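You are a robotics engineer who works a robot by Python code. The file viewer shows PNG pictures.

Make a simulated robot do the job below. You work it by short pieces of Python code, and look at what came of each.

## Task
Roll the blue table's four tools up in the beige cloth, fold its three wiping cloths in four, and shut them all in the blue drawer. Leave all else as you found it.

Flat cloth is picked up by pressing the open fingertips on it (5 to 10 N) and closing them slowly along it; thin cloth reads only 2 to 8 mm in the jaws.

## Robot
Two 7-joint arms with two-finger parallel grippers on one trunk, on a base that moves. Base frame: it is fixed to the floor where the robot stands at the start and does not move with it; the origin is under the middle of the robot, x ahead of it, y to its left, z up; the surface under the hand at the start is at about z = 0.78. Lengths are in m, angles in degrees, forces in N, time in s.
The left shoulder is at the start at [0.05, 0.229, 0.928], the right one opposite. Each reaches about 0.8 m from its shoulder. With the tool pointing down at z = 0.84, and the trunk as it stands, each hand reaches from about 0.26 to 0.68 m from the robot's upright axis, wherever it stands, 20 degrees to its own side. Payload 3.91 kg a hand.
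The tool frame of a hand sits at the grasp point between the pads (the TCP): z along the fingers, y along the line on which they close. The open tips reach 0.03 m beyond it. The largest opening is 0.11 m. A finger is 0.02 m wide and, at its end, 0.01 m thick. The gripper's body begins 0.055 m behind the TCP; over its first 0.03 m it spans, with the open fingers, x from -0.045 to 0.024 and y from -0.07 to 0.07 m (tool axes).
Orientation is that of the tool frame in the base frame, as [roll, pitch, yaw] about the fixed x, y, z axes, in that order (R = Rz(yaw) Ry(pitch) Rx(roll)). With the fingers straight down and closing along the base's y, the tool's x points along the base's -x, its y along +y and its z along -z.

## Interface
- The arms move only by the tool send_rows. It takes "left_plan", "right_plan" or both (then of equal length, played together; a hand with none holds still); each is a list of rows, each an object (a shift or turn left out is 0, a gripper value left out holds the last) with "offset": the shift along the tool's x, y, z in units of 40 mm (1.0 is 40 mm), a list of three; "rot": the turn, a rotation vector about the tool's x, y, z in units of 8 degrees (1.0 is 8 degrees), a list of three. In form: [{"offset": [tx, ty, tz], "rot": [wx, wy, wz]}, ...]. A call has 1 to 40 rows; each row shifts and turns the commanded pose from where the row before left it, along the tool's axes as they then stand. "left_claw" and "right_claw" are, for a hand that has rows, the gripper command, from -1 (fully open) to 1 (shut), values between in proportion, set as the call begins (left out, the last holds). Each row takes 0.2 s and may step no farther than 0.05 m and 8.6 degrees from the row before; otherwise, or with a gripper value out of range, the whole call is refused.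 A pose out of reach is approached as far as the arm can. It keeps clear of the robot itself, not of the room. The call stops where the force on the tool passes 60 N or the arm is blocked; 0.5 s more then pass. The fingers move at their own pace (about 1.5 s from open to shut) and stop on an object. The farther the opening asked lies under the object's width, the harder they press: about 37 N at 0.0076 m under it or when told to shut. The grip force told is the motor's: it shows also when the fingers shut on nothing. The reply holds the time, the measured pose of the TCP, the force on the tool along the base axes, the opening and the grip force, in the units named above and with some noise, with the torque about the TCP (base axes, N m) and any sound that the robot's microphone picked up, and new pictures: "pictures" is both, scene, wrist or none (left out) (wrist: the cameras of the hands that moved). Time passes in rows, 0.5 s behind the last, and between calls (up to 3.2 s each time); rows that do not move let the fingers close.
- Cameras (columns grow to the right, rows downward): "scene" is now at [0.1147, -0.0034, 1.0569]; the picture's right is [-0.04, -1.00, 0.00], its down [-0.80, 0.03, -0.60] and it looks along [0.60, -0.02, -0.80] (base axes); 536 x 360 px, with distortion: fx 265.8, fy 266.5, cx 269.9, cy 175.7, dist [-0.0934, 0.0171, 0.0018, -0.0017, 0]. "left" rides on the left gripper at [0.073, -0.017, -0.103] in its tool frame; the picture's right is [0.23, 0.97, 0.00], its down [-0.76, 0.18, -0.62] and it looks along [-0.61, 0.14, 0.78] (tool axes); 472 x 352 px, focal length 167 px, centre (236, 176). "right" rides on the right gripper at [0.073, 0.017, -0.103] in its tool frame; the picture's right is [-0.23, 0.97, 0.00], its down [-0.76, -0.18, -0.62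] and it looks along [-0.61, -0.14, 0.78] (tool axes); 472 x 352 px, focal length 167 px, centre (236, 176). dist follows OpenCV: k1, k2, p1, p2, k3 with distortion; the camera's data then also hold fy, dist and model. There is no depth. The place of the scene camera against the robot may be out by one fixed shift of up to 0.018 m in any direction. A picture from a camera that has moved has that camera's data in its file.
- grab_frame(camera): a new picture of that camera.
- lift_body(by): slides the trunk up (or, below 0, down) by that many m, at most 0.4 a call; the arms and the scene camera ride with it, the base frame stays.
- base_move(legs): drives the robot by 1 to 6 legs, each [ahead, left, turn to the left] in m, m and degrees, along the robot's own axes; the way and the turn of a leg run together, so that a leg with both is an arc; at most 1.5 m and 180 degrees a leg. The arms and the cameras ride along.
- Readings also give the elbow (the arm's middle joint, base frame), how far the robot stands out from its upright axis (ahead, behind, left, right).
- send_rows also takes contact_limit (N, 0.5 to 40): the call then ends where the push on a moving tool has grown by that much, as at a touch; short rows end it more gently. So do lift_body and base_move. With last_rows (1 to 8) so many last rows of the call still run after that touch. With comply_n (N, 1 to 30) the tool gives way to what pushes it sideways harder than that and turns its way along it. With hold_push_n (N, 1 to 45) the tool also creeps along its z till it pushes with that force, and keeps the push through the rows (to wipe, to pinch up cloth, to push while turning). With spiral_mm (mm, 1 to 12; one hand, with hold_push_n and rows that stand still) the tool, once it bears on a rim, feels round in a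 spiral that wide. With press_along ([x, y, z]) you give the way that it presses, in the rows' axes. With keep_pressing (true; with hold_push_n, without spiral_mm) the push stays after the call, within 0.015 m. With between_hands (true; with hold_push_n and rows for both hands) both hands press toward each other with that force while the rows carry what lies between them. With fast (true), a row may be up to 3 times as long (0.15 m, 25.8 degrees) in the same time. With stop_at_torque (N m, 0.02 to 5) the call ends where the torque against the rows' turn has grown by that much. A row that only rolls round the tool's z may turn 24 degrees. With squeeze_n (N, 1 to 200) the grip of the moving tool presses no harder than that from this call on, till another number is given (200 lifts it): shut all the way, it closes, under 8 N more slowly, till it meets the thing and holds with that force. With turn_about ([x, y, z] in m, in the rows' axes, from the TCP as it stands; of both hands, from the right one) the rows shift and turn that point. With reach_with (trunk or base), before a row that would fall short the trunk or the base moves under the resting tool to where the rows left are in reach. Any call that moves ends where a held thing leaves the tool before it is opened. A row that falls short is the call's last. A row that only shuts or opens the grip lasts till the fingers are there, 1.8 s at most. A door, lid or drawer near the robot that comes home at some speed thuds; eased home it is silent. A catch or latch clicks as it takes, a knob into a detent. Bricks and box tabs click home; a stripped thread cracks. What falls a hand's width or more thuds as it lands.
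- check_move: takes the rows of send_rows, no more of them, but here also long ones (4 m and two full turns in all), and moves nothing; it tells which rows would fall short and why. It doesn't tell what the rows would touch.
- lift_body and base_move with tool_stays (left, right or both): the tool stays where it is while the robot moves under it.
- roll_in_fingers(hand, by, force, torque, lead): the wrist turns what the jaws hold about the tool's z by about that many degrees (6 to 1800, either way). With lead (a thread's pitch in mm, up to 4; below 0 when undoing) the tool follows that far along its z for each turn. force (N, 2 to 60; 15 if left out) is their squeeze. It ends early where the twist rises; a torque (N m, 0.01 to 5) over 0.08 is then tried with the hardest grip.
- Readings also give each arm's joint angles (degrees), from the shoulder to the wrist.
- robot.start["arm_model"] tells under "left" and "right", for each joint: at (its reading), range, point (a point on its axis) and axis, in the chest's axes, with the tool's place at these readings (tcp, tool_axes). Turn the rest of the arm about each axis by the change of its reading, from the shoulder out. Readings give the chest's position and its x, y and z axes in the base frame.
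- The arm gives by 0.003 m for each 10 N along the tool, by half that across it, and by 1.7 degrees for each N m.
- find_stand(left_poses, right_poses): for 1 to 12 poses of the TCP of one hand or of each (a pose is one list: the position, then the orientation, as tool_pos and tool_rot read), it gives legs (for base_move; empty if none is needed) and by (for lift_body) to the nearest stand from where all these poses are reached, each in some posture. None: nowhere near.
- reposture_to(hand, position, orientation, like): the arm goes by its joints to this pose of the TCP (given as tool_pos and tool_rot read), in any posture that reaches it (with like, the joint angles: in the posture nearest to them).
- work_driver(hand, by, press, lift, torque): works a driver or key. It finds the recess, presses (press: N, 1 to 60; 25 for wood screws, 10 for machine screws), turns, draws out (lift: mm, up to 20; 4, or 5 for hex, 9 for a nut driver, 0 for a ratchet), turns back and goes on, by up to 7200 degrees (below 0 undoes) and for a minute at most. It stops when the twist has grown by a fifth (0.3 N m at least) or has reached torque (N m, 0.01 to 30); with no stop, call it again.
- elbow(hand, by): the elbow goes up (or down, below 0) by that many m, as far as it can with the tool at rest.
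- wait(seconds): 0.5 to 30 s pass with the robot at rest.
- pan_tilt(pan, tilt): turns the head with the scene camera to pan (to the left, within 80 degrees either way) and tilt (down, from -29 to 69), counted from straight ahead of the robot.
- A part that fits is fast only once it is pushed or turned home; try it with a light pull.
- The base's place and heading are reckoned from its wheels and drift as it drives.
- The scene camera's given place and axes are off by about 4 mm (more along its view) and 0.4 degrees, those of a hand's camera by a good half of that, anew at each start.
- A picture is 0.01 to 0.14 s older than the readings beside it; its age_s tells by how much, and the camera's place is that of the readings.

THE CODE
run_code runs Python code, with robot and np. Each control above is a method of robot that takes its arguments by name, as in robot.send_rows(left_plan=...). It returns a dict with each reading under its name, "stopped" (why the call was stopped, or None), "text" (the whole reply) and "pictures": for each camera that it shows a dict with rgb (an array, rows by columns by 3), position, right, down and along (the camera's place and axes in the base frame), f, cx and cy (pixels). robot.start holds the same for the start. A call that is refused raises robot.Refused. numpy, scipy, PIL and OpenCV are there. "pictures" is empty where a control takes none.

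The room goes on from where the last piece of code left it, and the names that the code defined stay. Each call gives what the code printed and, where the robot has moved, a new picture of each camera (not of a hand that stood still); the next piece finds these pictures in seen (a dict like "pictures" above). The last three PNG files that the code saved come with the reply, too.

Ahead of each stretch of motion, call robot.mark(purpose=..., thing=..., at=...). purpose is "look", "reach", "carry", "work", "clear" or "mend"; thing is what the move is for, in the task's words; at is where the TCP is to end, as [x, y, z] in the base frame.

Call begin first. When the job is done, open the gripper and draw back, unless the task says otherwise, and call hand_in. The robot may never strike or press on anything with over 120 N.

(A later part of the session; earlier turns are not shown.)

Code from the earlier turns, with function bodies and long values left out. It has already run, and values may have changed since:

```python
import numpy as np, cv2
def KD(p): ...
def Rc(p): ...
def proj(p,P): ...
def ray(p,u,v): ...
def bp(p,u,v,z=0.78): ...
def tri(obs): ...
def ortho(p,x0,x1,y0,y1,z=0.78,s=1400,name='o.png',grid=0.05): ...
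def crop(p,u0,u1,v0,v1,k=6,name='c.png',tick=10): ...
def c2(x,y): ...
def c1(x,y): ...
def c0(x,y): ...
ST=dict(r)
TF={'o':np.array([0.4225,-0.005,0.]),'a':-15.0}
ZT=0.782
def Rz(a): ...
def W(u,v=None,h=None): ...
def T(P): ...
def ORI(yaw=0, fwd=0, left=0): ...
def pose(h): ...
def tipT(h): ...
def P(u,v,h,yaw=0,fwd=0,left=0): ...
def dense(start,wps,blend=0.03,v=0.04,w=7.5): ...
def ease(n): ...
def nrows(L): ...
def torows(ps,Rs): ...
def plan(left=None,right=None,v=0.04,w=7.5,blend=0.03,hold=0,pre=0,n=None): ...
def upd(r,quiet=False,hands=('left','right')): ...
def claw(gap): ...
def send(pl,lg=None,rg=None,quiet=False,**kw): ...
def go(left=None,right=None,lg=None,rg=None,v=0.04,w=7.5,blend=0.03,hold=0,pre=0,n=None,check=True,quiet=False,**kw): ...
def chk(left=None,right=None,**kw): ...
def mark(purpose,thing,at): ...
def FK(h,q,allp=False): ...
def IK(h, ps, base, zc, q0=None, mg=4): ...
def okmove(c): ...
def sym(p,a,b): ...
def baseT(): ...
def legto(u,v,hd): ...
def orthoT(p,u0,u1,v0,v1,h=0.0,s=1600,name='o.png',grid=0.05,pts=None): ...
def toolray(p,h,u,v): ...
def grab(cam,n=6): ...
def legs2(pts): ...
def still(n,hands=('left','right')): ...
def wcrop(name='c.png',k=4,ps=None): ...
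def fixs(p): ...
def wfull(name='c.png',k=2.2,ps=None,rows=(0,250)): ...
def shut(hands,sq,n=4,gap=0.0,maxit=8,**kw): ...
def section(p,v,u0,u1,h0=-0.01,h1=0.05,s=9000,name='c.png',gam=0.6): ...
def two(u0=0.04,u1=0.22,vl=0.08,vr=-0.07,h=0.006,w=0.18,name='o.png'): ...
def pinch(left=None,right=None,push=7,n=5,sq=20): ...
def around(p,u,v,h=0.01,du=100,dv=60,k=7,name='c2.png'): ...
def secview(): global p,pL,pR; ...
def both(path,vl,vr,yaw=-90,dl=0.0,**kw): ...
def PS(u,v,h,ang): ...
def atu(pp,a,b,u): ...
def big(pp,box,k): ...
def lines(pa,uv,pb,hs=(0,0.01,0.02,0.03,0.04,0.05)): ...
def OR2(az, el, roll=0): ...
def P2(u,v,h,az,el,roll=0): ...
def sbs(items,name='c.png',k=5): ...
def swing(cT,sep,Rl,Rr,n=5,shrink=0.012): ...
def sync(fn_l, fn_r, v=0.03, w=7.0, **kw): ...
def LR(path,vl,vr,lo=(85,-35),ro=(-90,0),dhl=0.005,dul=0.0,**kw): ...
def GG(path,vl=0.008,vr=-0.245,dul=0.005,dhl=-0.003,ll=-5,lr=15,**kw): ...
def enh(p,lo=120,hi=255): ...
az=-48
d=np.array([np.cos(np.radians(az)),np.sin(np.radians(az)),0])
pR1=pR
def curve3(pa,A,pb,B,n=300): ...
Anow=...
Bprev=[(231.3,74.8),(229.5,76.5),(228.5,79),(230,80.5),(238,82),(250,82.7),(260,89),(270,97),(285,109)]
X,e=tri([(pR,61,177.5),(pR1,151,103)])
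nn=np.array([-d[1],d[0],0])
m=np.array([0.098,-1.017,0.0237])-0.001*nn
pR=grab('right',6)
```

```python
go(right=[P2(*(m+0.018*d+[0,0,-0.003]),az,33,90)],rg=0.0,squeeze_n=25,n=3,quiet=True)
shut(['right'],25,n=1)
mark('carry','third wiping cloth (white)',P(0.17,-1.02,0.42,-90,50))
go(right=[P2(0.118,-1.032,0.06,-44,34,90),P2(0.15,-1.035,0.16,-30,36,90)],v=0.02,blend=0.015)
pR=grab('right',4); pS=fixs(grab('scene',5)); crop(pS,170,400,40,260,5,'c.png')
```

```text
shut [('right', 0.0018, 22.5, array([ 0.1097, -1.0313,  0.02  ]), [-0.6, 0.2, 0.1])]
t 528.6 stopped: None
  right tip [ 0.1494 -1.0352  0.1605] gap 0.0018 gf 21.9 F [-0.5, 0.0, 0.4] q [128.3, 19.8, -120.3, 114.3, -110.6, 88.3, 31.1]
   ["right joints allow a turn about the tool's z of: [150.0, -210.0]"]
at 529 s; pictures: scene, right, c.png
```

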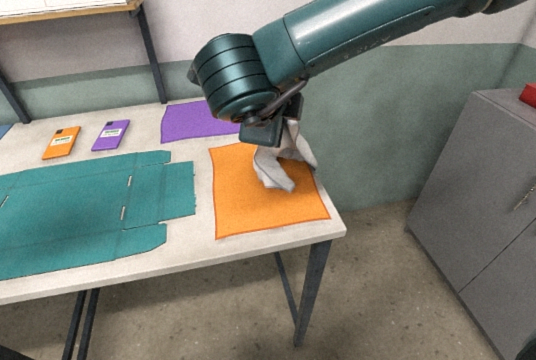

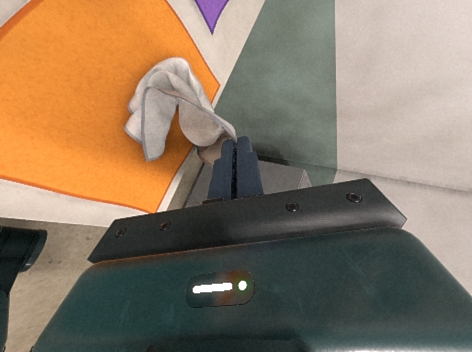

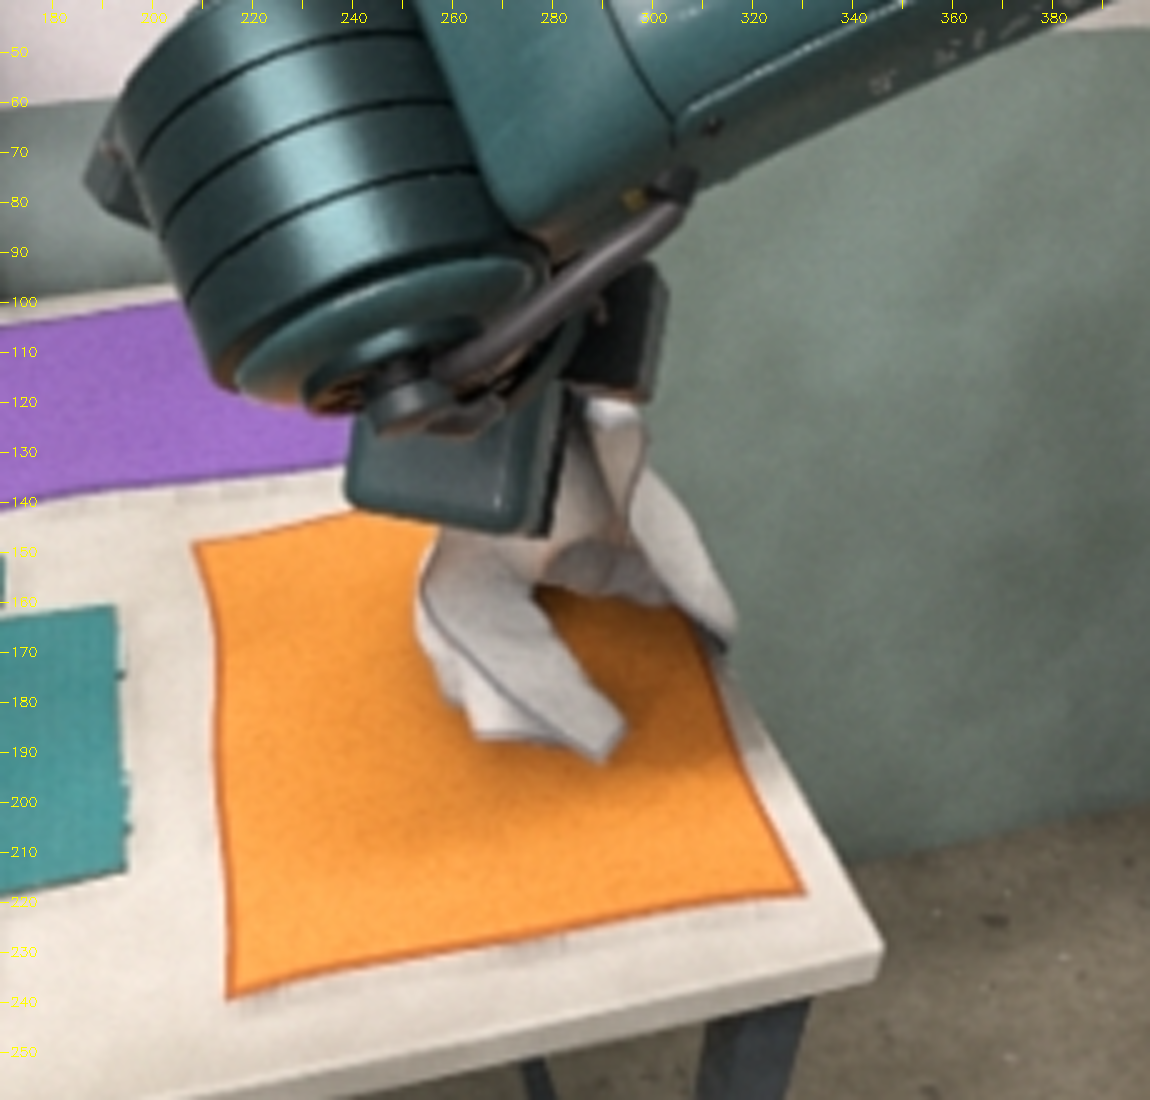

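```python
go(right=[P2(0.19,-1.03,0.28,-15,38,90),P(0.20,-1.02,0.42,-90,50)],v=0.026,blend=0.02)
pR=grab('right',4); pS=fixs(grab('scene',5)); crop(pS,150,400,0,260,4,'c.png')
```

```text
t 531.5 stopped: None
  right tip [ 0.1989 -1.0201  0.4201] gap 0.0018 gf 21.8 F [-0.4, 0.0, 0.0] q [141.1, 27.4, -102.4, 82.1, -88.0, 78.6, -35.1]
   ["right joints allow a turn about the tool's z of: [210.0, -130.0]"]
at 535 s; pictures: scene, right, c.png
```

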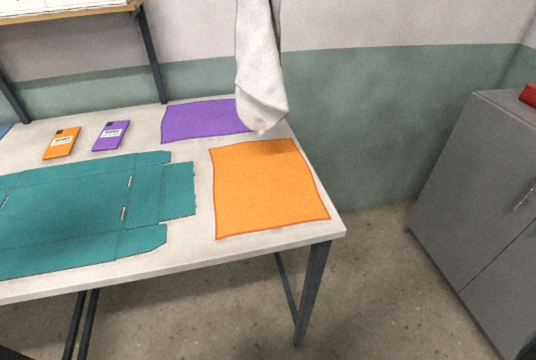

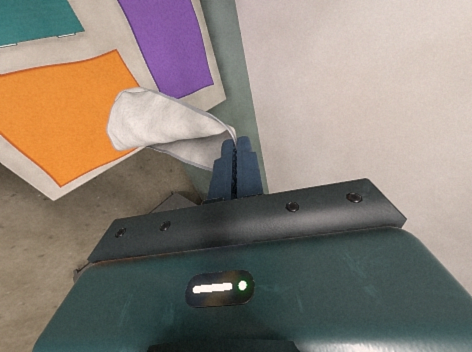

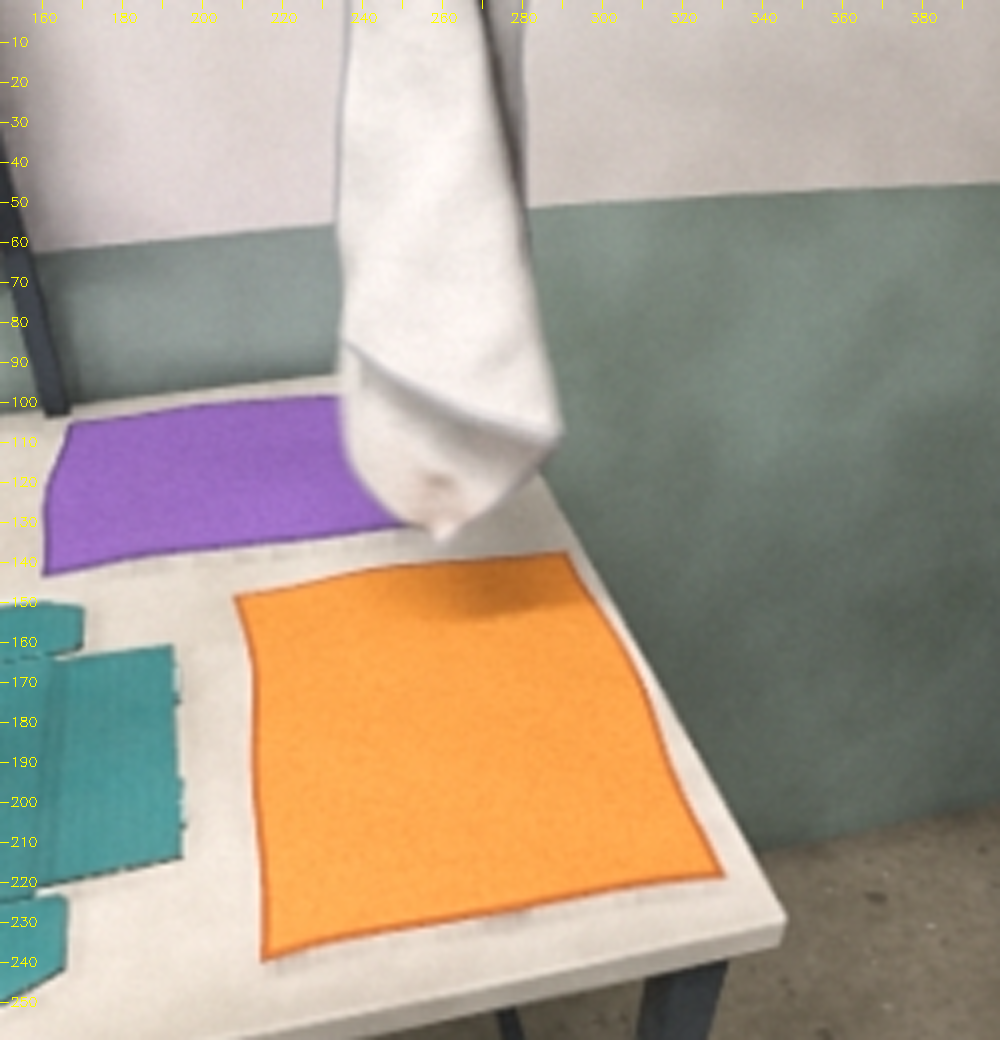

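```python
mark('carry','third wiping cloth (white)',W(0.25,-0.03,0.42))
r=upd(robot.base_move(legs=legs2([(-0.338,-0.088,0)])),True); print(baseT(),tipT('right'),tipT('left'))
mark('reach','third wiping cloth (white)',W(0.2,-0.05,0.17))
r=upd(robot.pan_tilt(pan=0,tilt=32),True)
go(left=[P2(0.17,0.11,0.17,-60,35,0)],right=[P(0.24,-0.07,0.42,-90,50)],lg=0.03,v=0.025,w=8,quiet=True)
pS=fixs(grab('scene',8)); pL=grab('left',6); pR=grab('right',6); wfull('w.png',ps=(enh(pL,30,255),enh(pR,30,255))); crop(enh(pS,90,255),170,370,0,220,6,'s.png')
```

```text
[-0.3542 -0.0944  1.4   ] [ 0.2161 -0.2088  0.42  ] [0.0287 0.1664 0.1701]
at 553 s; pictures: scene, right, left, w.png, s.png
```

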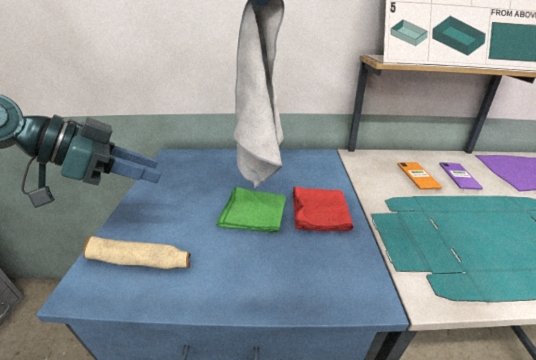

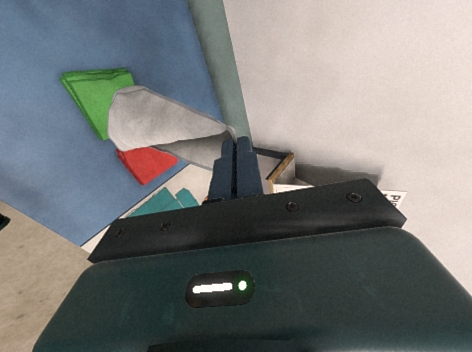

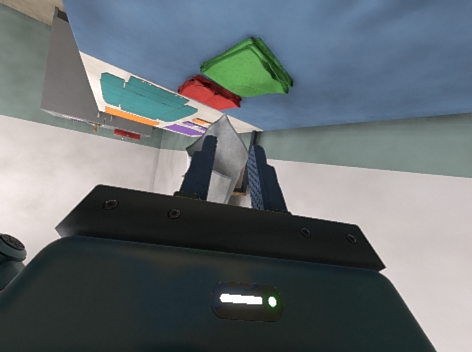

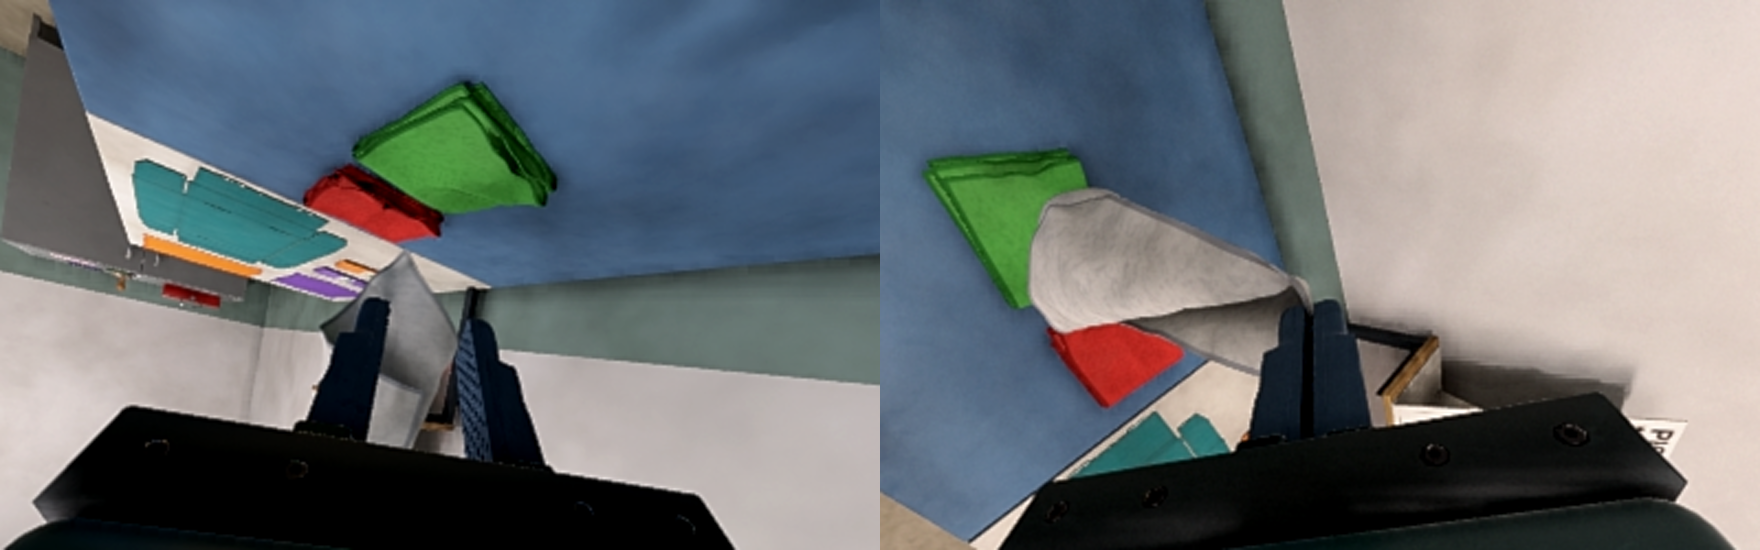

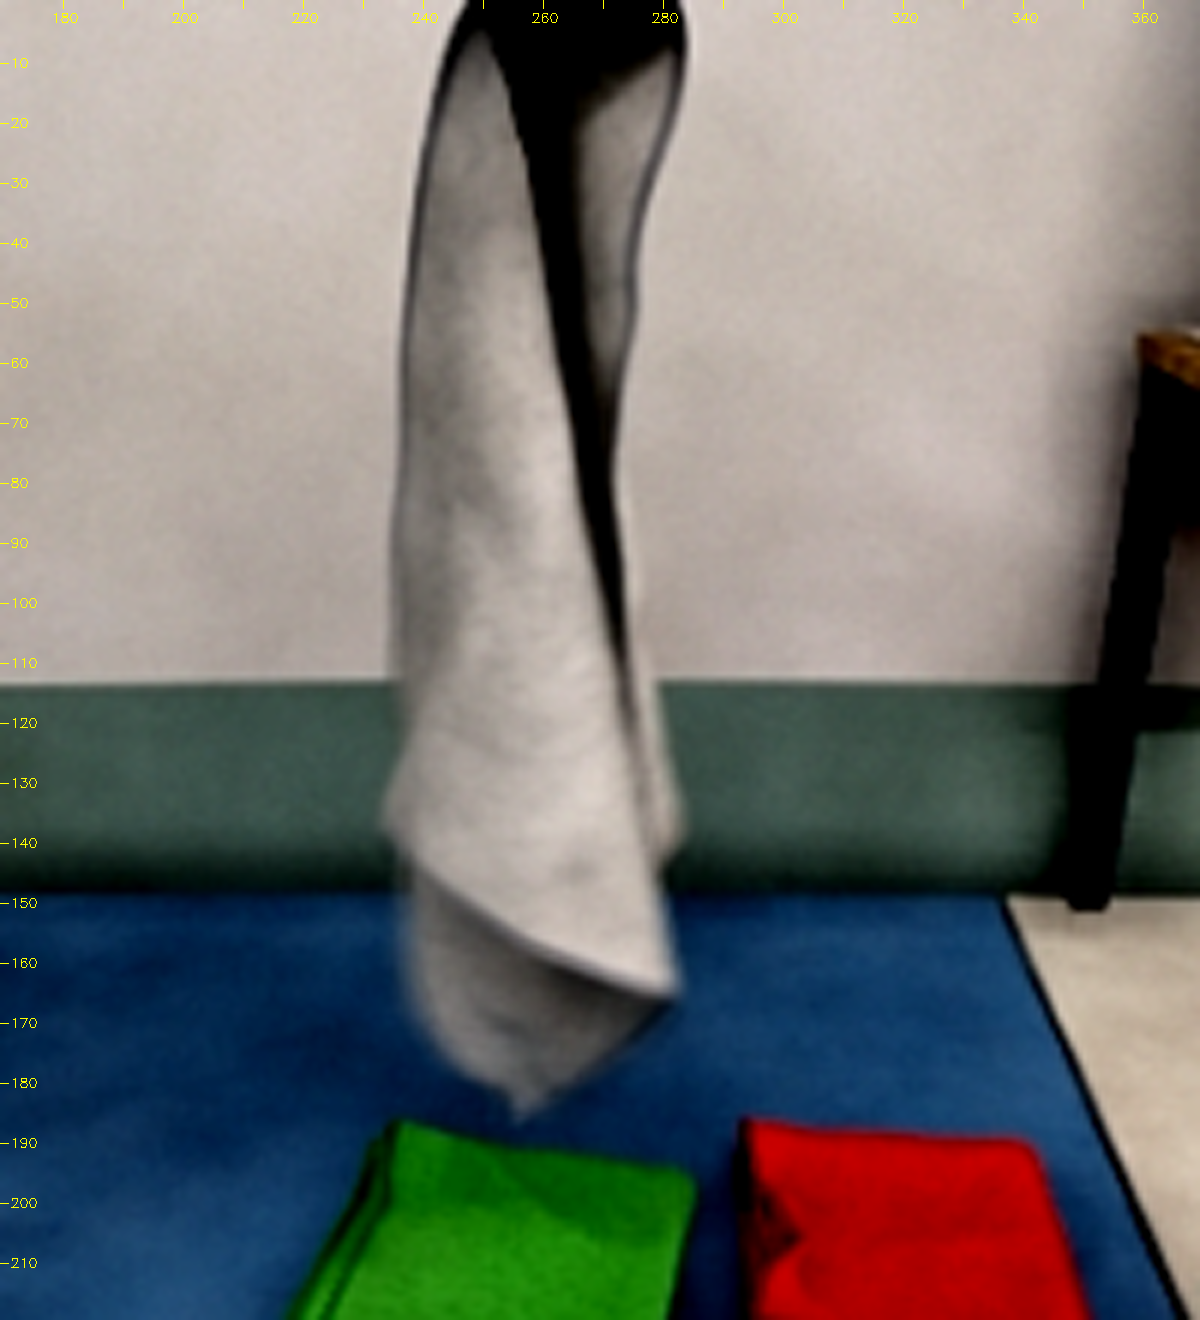

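```python
for nm,a in [('FL',(38,315)),('FR',(410,320.5)),('BR',(336.5,149))]: print(nm,T(bp(pS,*a,ZT)))
X,e=tri([(pS,233.3,137),(pL,230.7,178)]); print(T(X),e,proj(pR,X),np.linalg.norm(T(X)-tipT('right')))
g1=lambda p,lo,hi:enh(p,lo,hi)
crop(g1(pL,40,200),175,265,105,210,9,'c.png'); crop(g1(pR,60,240),95,245,70,180,8,'c2.png'); orthoT(pS,-0.04,0.62,-0.34,0.34,h=0.0,s=1300,grid=0.05);
```

```text
FL [-0.0028  0.2898  0.    ]
FR [ 0.0075 -0.3052  0.    ]
BR [ 0.6019 -0.3004  0.    ]
[ 0.2552 -0.0091  0.2003] [np.float64(0.006095293033744728), np.float64(0.006095293033744751)] [[125.8251  86.3297]] 0.22822280522555716
at 553 s; pictures: c.png, c2.png, o.png
```

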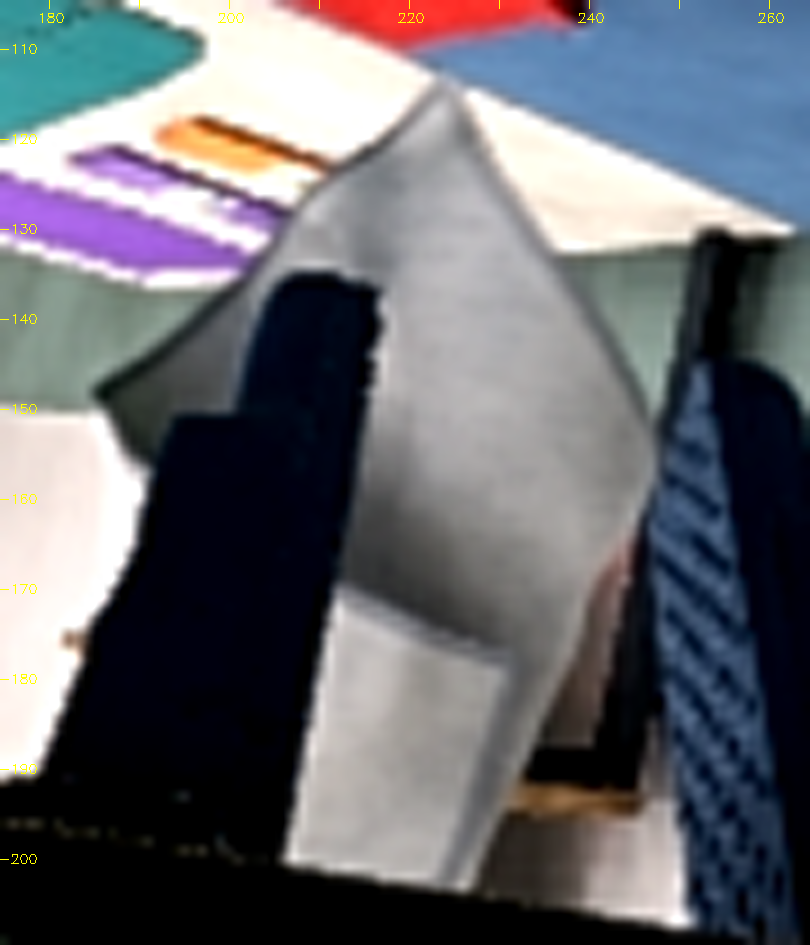

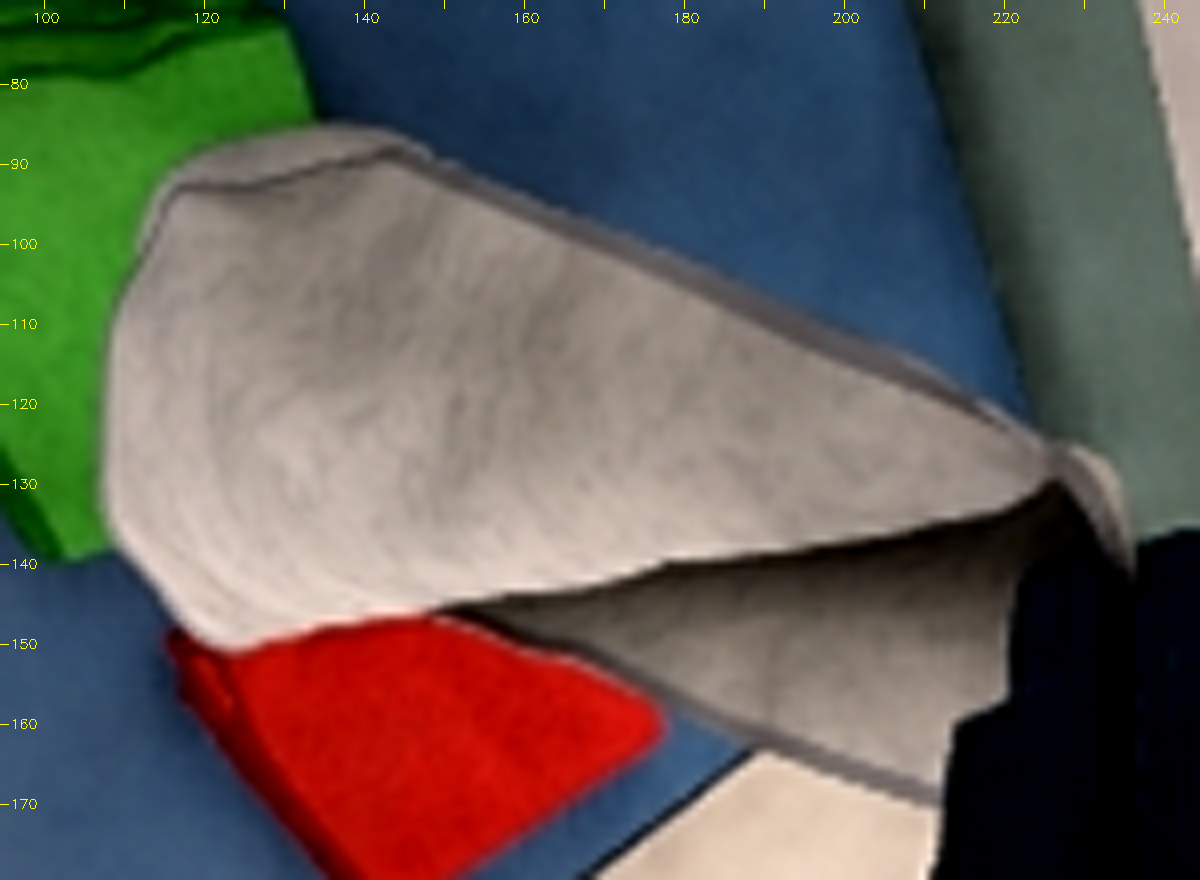

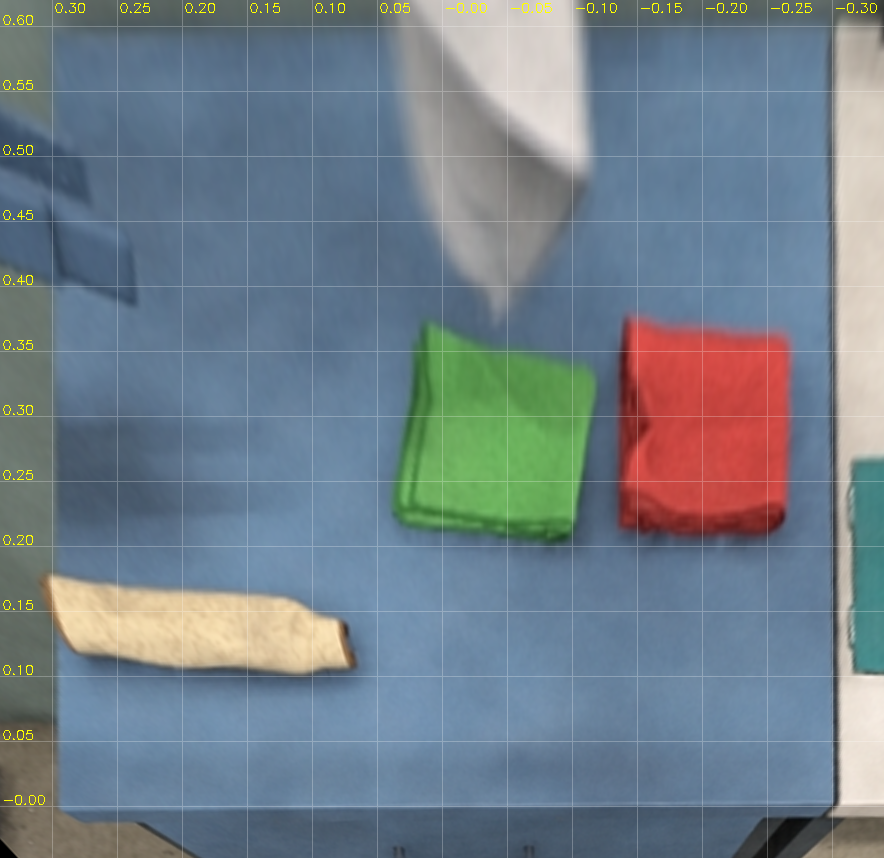

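```python
for nm,obs in [('cornerA',[(pL,230.7,178),(pR,143.5,88.5)]),('front lobe',[(pS,282,165),(pL,185,148),(pR,122,151)]),('lowest',[(pS,256,186),(pL,224,114)]),('bulge',[(pS,233.3,137),(pL,247,156),(pR,140,85.5)])]:
    X,e=tri(obs); print(nm,T(X),np.round(e,4),'S',proj(pS,X)[0].round(1),'R',proj(pR,X)[0].round(1),'len',np.linalg.norm(T(X)-tipT('right')).round(3))
curve3(pL,[(230.7,178),(222,174.5),(213,170)],pR,[(143.5,88.5),(135,90.5),(125,93),(116,93),(112,101),(108.5,108),(107.5,125)])
curve3(pS,[(239,143),(245,148),(255,155),(265,160),(275,163.5)],pR,[(143.5,88.5),(135,90.5),(125,93),(116,93),(112,101),(108.5,108),(107.5,125),(108,134),(118,148),(122,151)])
print(T(pR['position']),T(pL['position']))
```

```text
cornerA [ 0.2722 -0.021   0.208 ] [0.0039 0.0039] S [239.3 126.8] R [142.4  90.6] len 0.22
front lobe [ 0.2012 -0.1013  0.1651] [0.002  0.001  0.0019] S [280.9 164.7] R [122.8 151.9] len 0.259
lowest [ 0.2464 -0.0518  0.0886] [0.0007 0.0007] S [256.  185.7] R [116.2 113.7] len 0.332
bulge [ 0.2898 -0.0102  0.1687] [0.0108 0.0086 0.0056] S [236.2 141.4] R [138.9  81.9] len 0.263
[230.7 178. ] [([0.2652, -0.0178, 0.2066], 0.0)]
[222.  174.5] [([0.2427, -0.0147, 0.2022], 0.0)]
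[213. 170.] [([0.2268, -0.0209, 0.1971], 0.0001)]
[239. 143.] [([0.2673, -0.0191, 0.1758], 0.0), ([0.218, -0.0264, 0.1989], 0.0)]
[245. 148.] [([0.2107, -0.0376, 0.1928], 0.0)]
[255. 155.] [([0.2001, -0.0557, 0.1846], 0.0)]
[265. 160.] [([0.1977, -0.0732, 0.1762], 0.0001)]
[275.  163.5] [([0.1983, -0.0907, 0.169], 0.0)]
[0.1486 0.003  0.5187] [0.0798 0.2315 0.1858]
at 553 s; pictures: none, as the robot has not moved
```

```python
zc=ST['chest position'][2]; print(zc,ST['right_joint angles'],ST['left_joint angles'])
for u in (0.18,0.22):
  for az,el in [(80,40),(100,40),(100,55),(120,50)]:
    print(u,az,el,IK('right',P2(u,-0.07,0.42,az,el,90),baseT(),zc))
for az in (-65,-85,-100):
    print(az,IK('left',P2(0.16,-0.06,0.215,az,15,0),baseT(),zc))
```

```text
1.018 [136.5, 2.3, -100.6, 58.5, -88.0, 79.8, -32.6] [97.9, 67.0, -88.8, 102.5, 122.5, -48.6, -34.2]
0.18 80 40 (array([ 115.,   17.,  -66.,   54.,  -61.,   85., -116.]), 0.0)
0.18 100 40 (array([ 119.,    1.,  -64.,   17.,  -54.,  105., -147.]), 0.0)
0.18 100 55 (array([ 127.,   -7., -103.,    8.,  -29.,  111., -153.]), 18.0)
0.18 120 50 (array([ 127.,   -2., -118.,   17.,   -7.,  111., -168.]), 49.8)
0.22 80 40 (array([ 117.,    9.,  -67.,   35.,  -60.,   89., -127.]), 0.0)
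0.22 100 40 (array([ 120.,   -3.,  -74.,    8.,  -47.,  105., -153.]), 27.2)
0.22 100 55 (array([ 124.,   -6.,  -89.,    8.,  -44.,  108., -154.]), 45.7)
0.22 120 50 (array([ 123.,   -3., -101.,   12.,  -24.,  111., -168.]), 77.5)
-65 (array([ 93.,  52., -87., 110., 116., -21., -23.]), 0.0)
-85 (array([ 81.,  44., -71.,  92., 140., -49., -57.]), 0.0)
-100 (array([ 82.,  35., -70.,  75., 148., -69., -69.]), 0.0)
at 553 s; pictures: none, as the robot has not moved
```

```python
mark('reach','third wiping cloth (white)',W(0.115,-0.07,0.2))
go(right=[P2(0.21,-0.08,0.415,50,38,90),P2(0.17,-0.085,0.41,98,38,90)],left=[P2(0.115,0.04,0.195,-86,14,0)],v=0.03,w=7.5,blend=0.02)
pS=fixs(grab('scene',8)); pL=grab('left',6); pR=grab('right',6)
crop(enh(pL,30,230),170,310,70,210,6,'c.png'); crop(enh(pR,40,240),80,260,60,190,6,'c2.png'); crop(enh(pS,90,255),190,350,20,240,5,'s.png')
```

```text
t 556.2 stopped: None
  left tip [0.1146 0.0405 0.195 ] gap 0.0299 gf 0.0 F [1.6, -0.5, 0.8] q [75.5, 61.8, -68.9, 99.4, 150.7, -56.2, -68.5]
  right tip [ 0.1707 -0.0849  0.4107] gap 0.0018 gf 22.3 F [0.1, -0.1, -0.1] q [114.4, 12.9, -66.9, 39.7, -48.8, 96.9, -138.2]
   ["left joints allow a turn about the tool's z of: [120.0, -250.0]", "right joints allow a turn about the tool's z of: [330.0, -30.0]"]
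at 557 s; pictures: scene, right, left, c.png, c2.png, s.png
```

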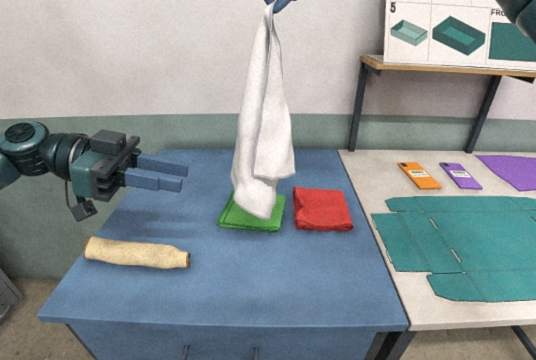

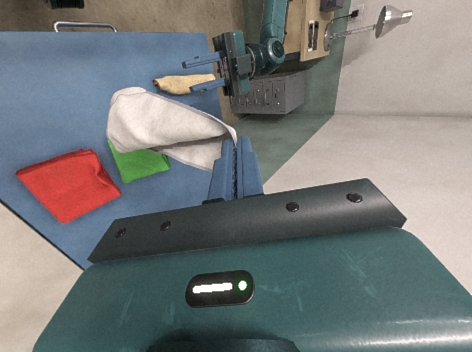

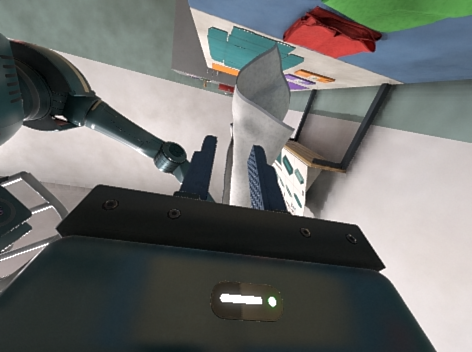

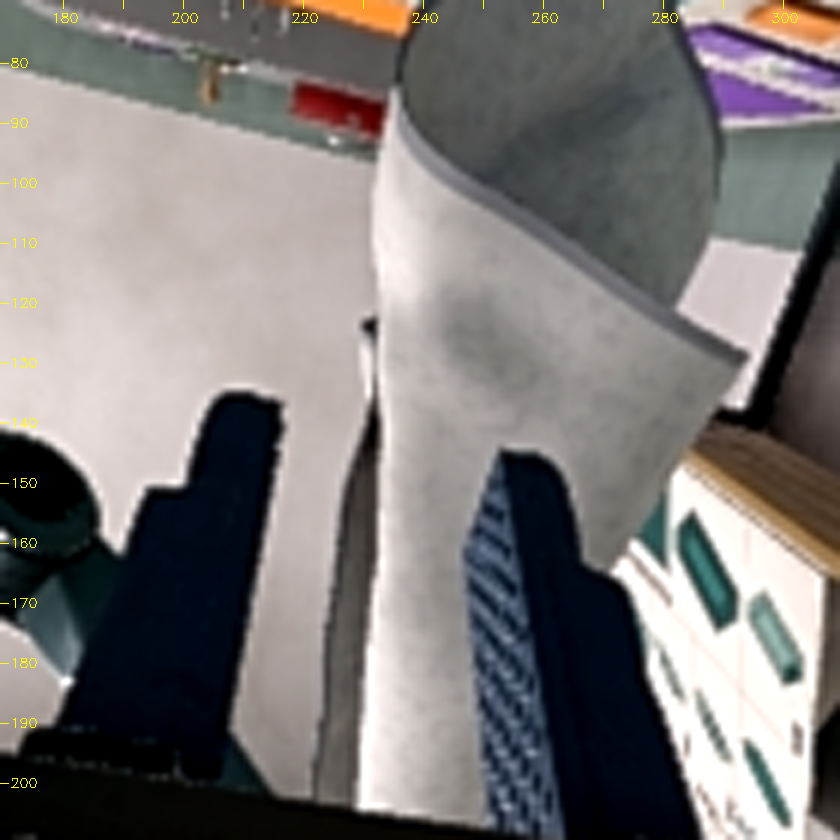

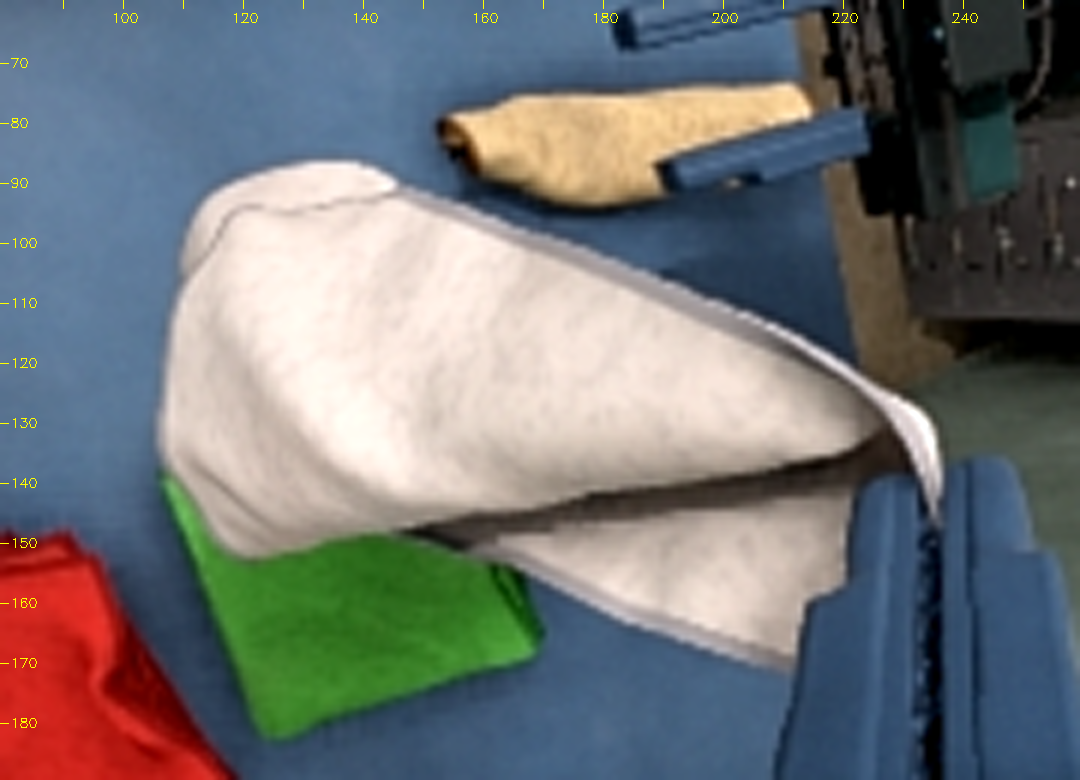

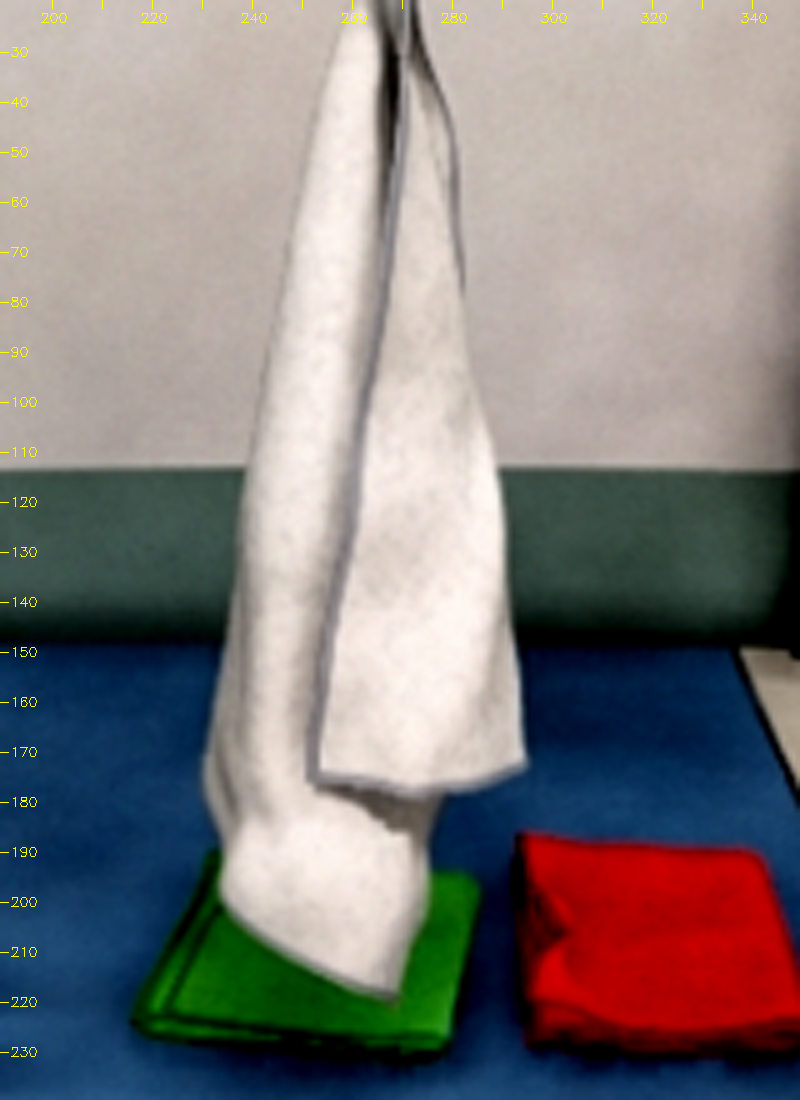

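```python
X,e=tri([(pS,251.5,176.3),(pR,146,90.8)]); print('corner',T(X),np.round(e,4),proj(pL,X))
print('flap hem'); curve3(pS,[(251.5,176.3),(258,177),(266,178.5),(276,178.5),(285,176.5),(294,173.5)],pR,[(146,90.8),(135,93),(126,94.5),(119,94),(112,103),(108,112),(106,130),(112,145),(120,152)])
print('inner hem'); curve3(pS,[(269,220),(258,216),(248,211),(240,205),(234,199)],pL,[(276,44),(262,54),(248,66),(238,76),(235.5,84),(237,91),(243,98),(255,105),(275,117),(294,129)])
print('right outline of lobe',[T(bp(pR,*b,ZT+0.16)).round(3).tolist() for b in [(110,104),(115,94),(124,88),(135,86.5),(143,88)]])
print(T(pR['position']),T(pL['position']),T(pS['position']))
crop(enh(pL,30,230),200,310,30,170,8,'c.png'); crop(enh(pS,120,255),220,305,140,230,11,'s.png')
```

```text
corner [ 0.1159 -0.0517  0.1971] [0.0056 0.0056] [[228.4486 132.8363]]
flap hem
[251.5 176.3] [([0.1171, -0.0564, 0.1934], 0.0)]
[258. 177.] [([0.1171, -0.0659, 0.1923], 0.0)]
[266.  178.5] [([0.1164, -0.0776, 0.1903], 0.0)]
[276.  178.5] [([0.1206, -0.0922, 0.1878], 0.0001)]
[285.  176.5] [([0.1339, -0.1061, 0.1831], 0.0), ([0.2089, -0.1096, 0.1357], 0.0001)]
[294.  173.5] [([0.16, -0.1209, 0.1729], 0.001)]
inner hem
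[269. 220.] [([0.1569, -0.081, 0.0756], 0.0009)]
[258. 216.] [([0.1265, -0.0634, 0.1098], 0.0)]
[248. 211.] [([0.1126, -0.049, 0.1318], 0.0)]
[240. 205.] [([0.1135, -0.037, 0.1427], 0.0001)]
[234. 199.] [([0.1202, -0.0272, 0.1493], 0.0)]
right outline of lobe [[0.127, -0.094, 0.16], [0.114, -0.08, 0.16], [0.108, -0.063, 0.16], [0.108, -0.044, 0.16], [0.112, -0.032, 0.16]]
[ 0.1115 -0.1883  0.5065] [0.088  0.1857 0.1553] [-0.2106 -0.0899  0.4006]
at 557 s; pictures: c.png, s.png
```

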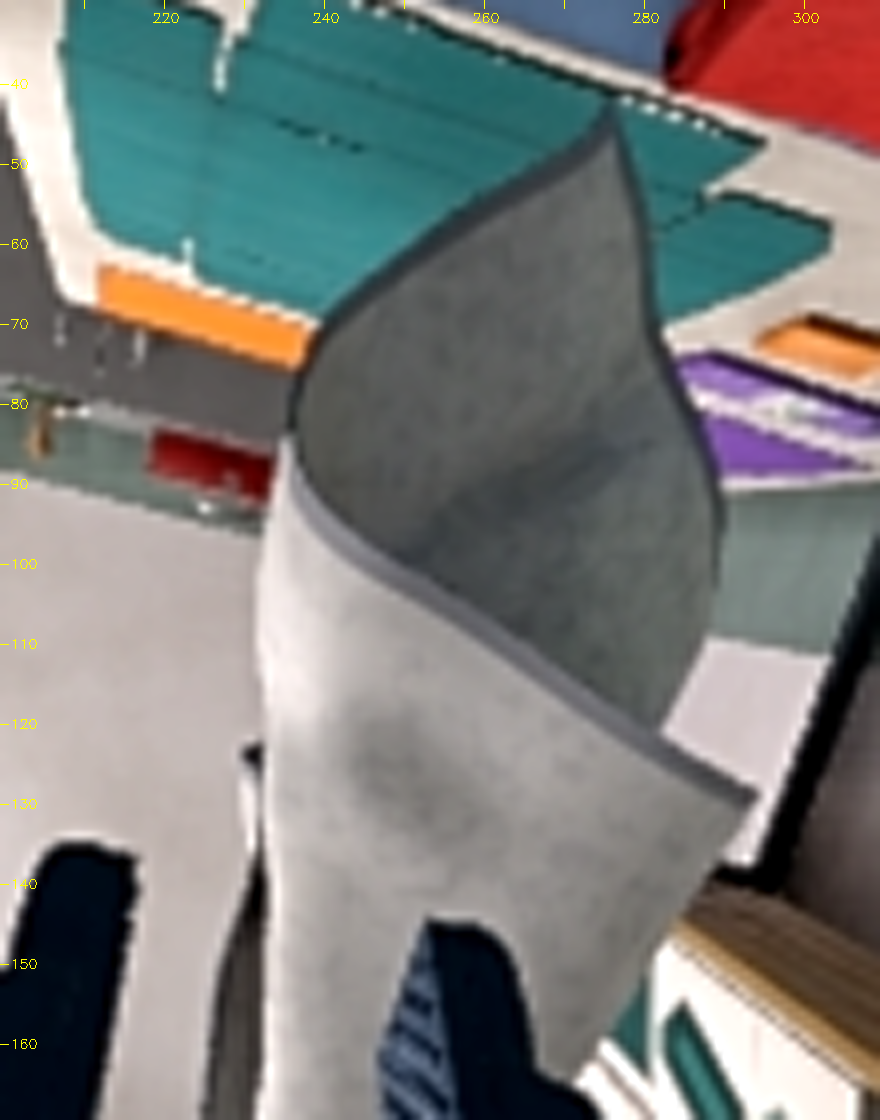

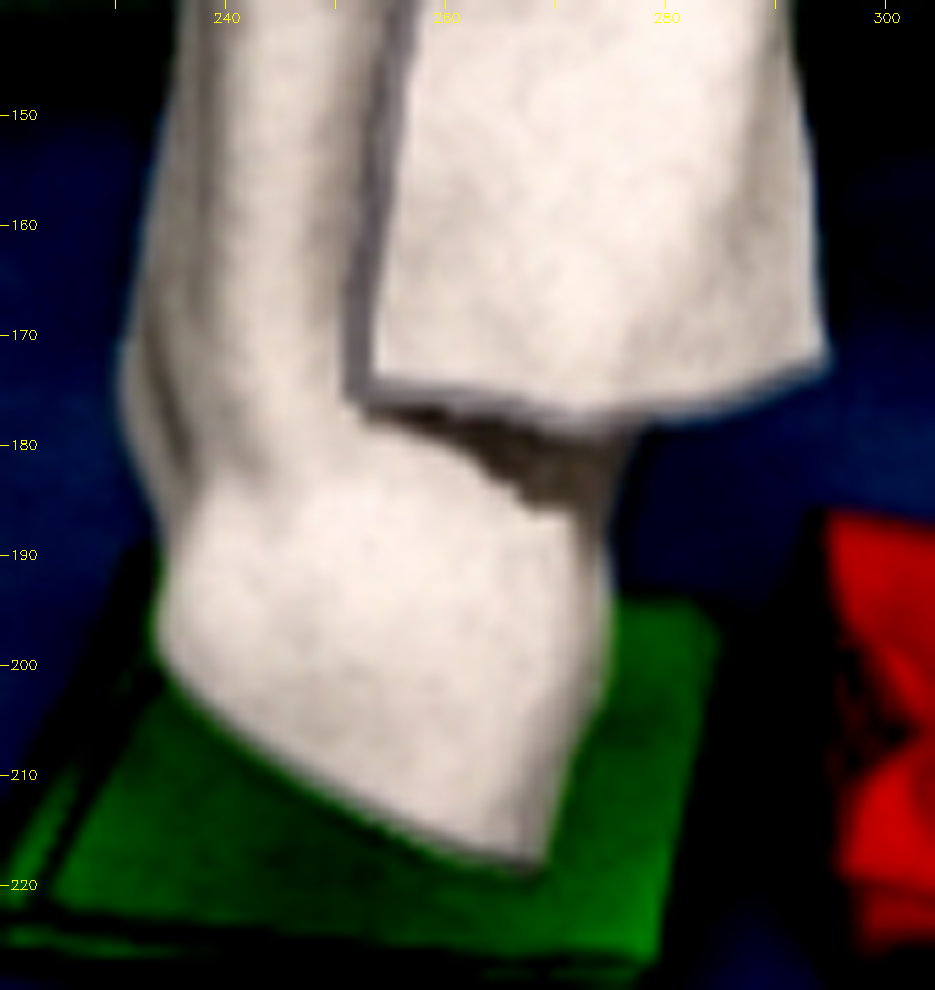

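```python
pL=grab('left',12); pS=fixs(grab('scene',12))
crop(enh(pL,40,220),205,255,115,205,12,'c.png'); crop(enh(pS,140,255),225,295,80,190,10,'s.png')
curve3(pS,[(251,176),(251.3,165),(252,155),(253.5,140),(257,120),(261,100)],pL,[(232,125),(231,137),(228.5,147),(225.5,160),(223.5,180),(221.5,200)])
```

```text
[251. 176.] [([0.1198, -0.0555, 0.1921], 0.0001)]
[251.3 165. ] [([0.121, -0.0565, 0.2102], 0.0001)]
[252. 155.] [([0.1208, -0.0581, 0.2265], 0.0)]
[253.5 140. ] [([0.1218, -0.0608, 0.2491], 0.0001)]
[257. 120.] [([0.1251, -0.0661, 0.2766], 0.0001)]
[261. 100.] [([0.1284, -0.0717, 0.3024], 0.0001)]
at 557 s; pictures: c.png, s.png
```

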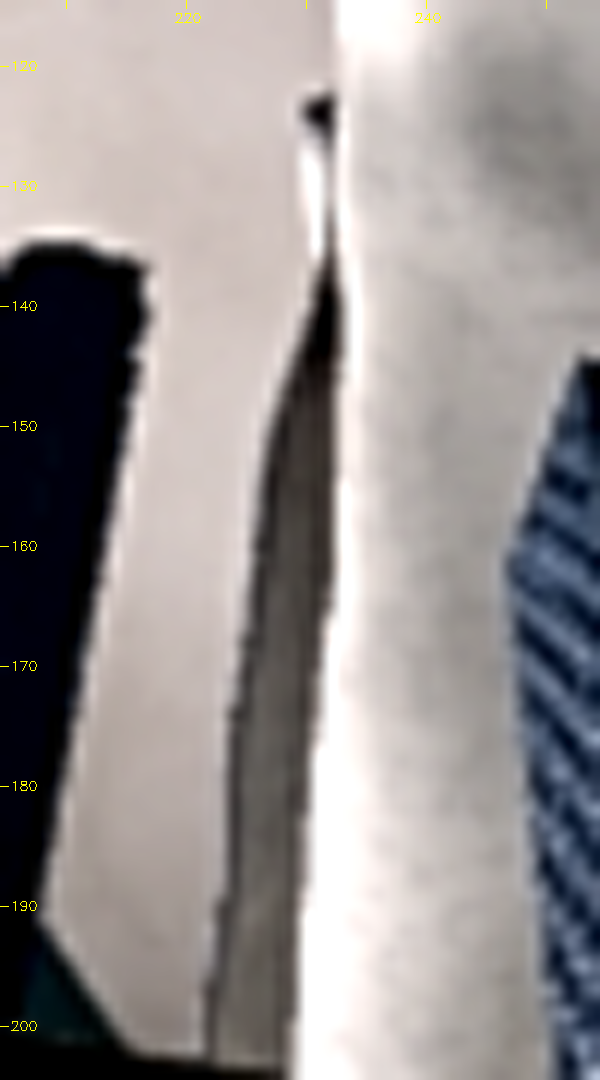

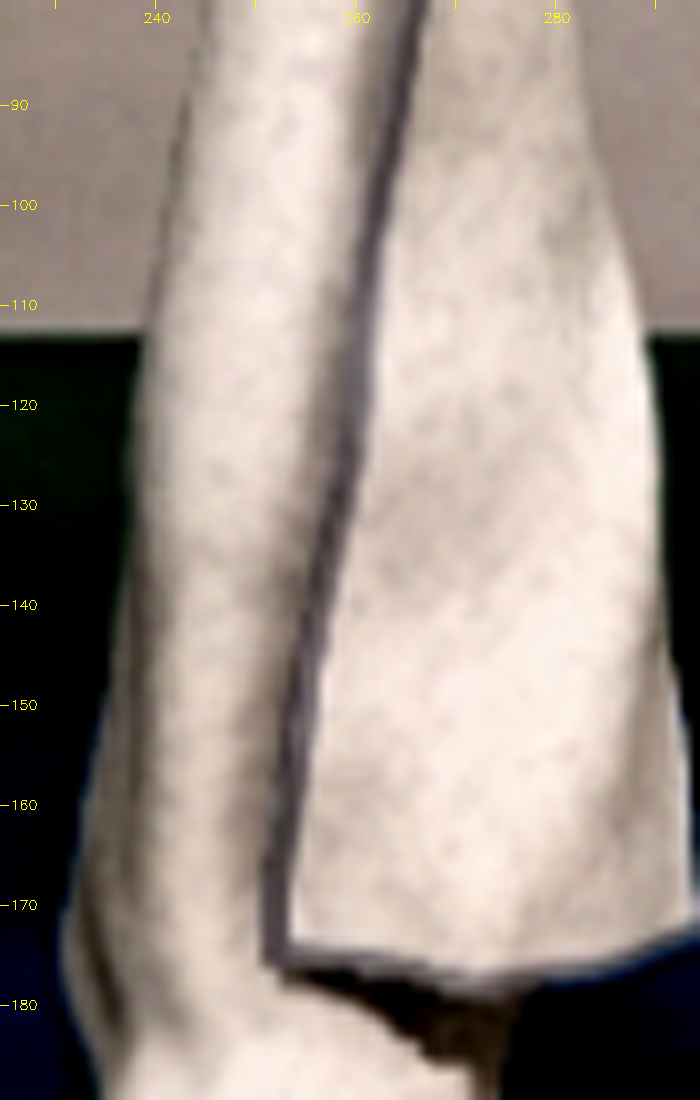

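```python
az,el=-75,6
Rg=OR2(az,el,0); d3=Rz(-TF['a']).apply(Rg.apply([0,0,1])); yy=Rz(-TF['a']).apply(Rg.apply([0,1,0])); print(d3,yy)
hem=np.array([0.1219,-0.061,0.252]); gp=0.018
g=hem-yy*(gp/2-0.0022)
go(left=[P2(*(g-0.05*d3-0.004*yy),az,el,0),P2(*(g-0.012*d3),az,el,0)],lg=gp,v=0.022,blend=0.012)
pL=grab('left',8); pS=fixs(grab('scene',6)); pR=grab('right',6)
sbs([(enh(pL,20,230),W(*hem),40,55),(enh(pS,60,255),W(*hem),40,55),(enh(pR,40,255),W(*hem),40,55)],k=7)
```

```text
[ 0.2574 -0.9606 -0.1045] [0.9659 0.2588 0.    ]
t 558.7 stopped: None
  left tip [ 0.1123 -0.0519  0.2527] gap 0.018 gf 0.0 F [2.1, -1.0, 0.7] q [79.6, 56.1, -69.8, 113.8, 136.5, -26.9, -46.0]
   ["left joints allow a turn about the tool's z of: [140.0, -240.0]"]
at 559 s; pictures: scene, left, c.png
```

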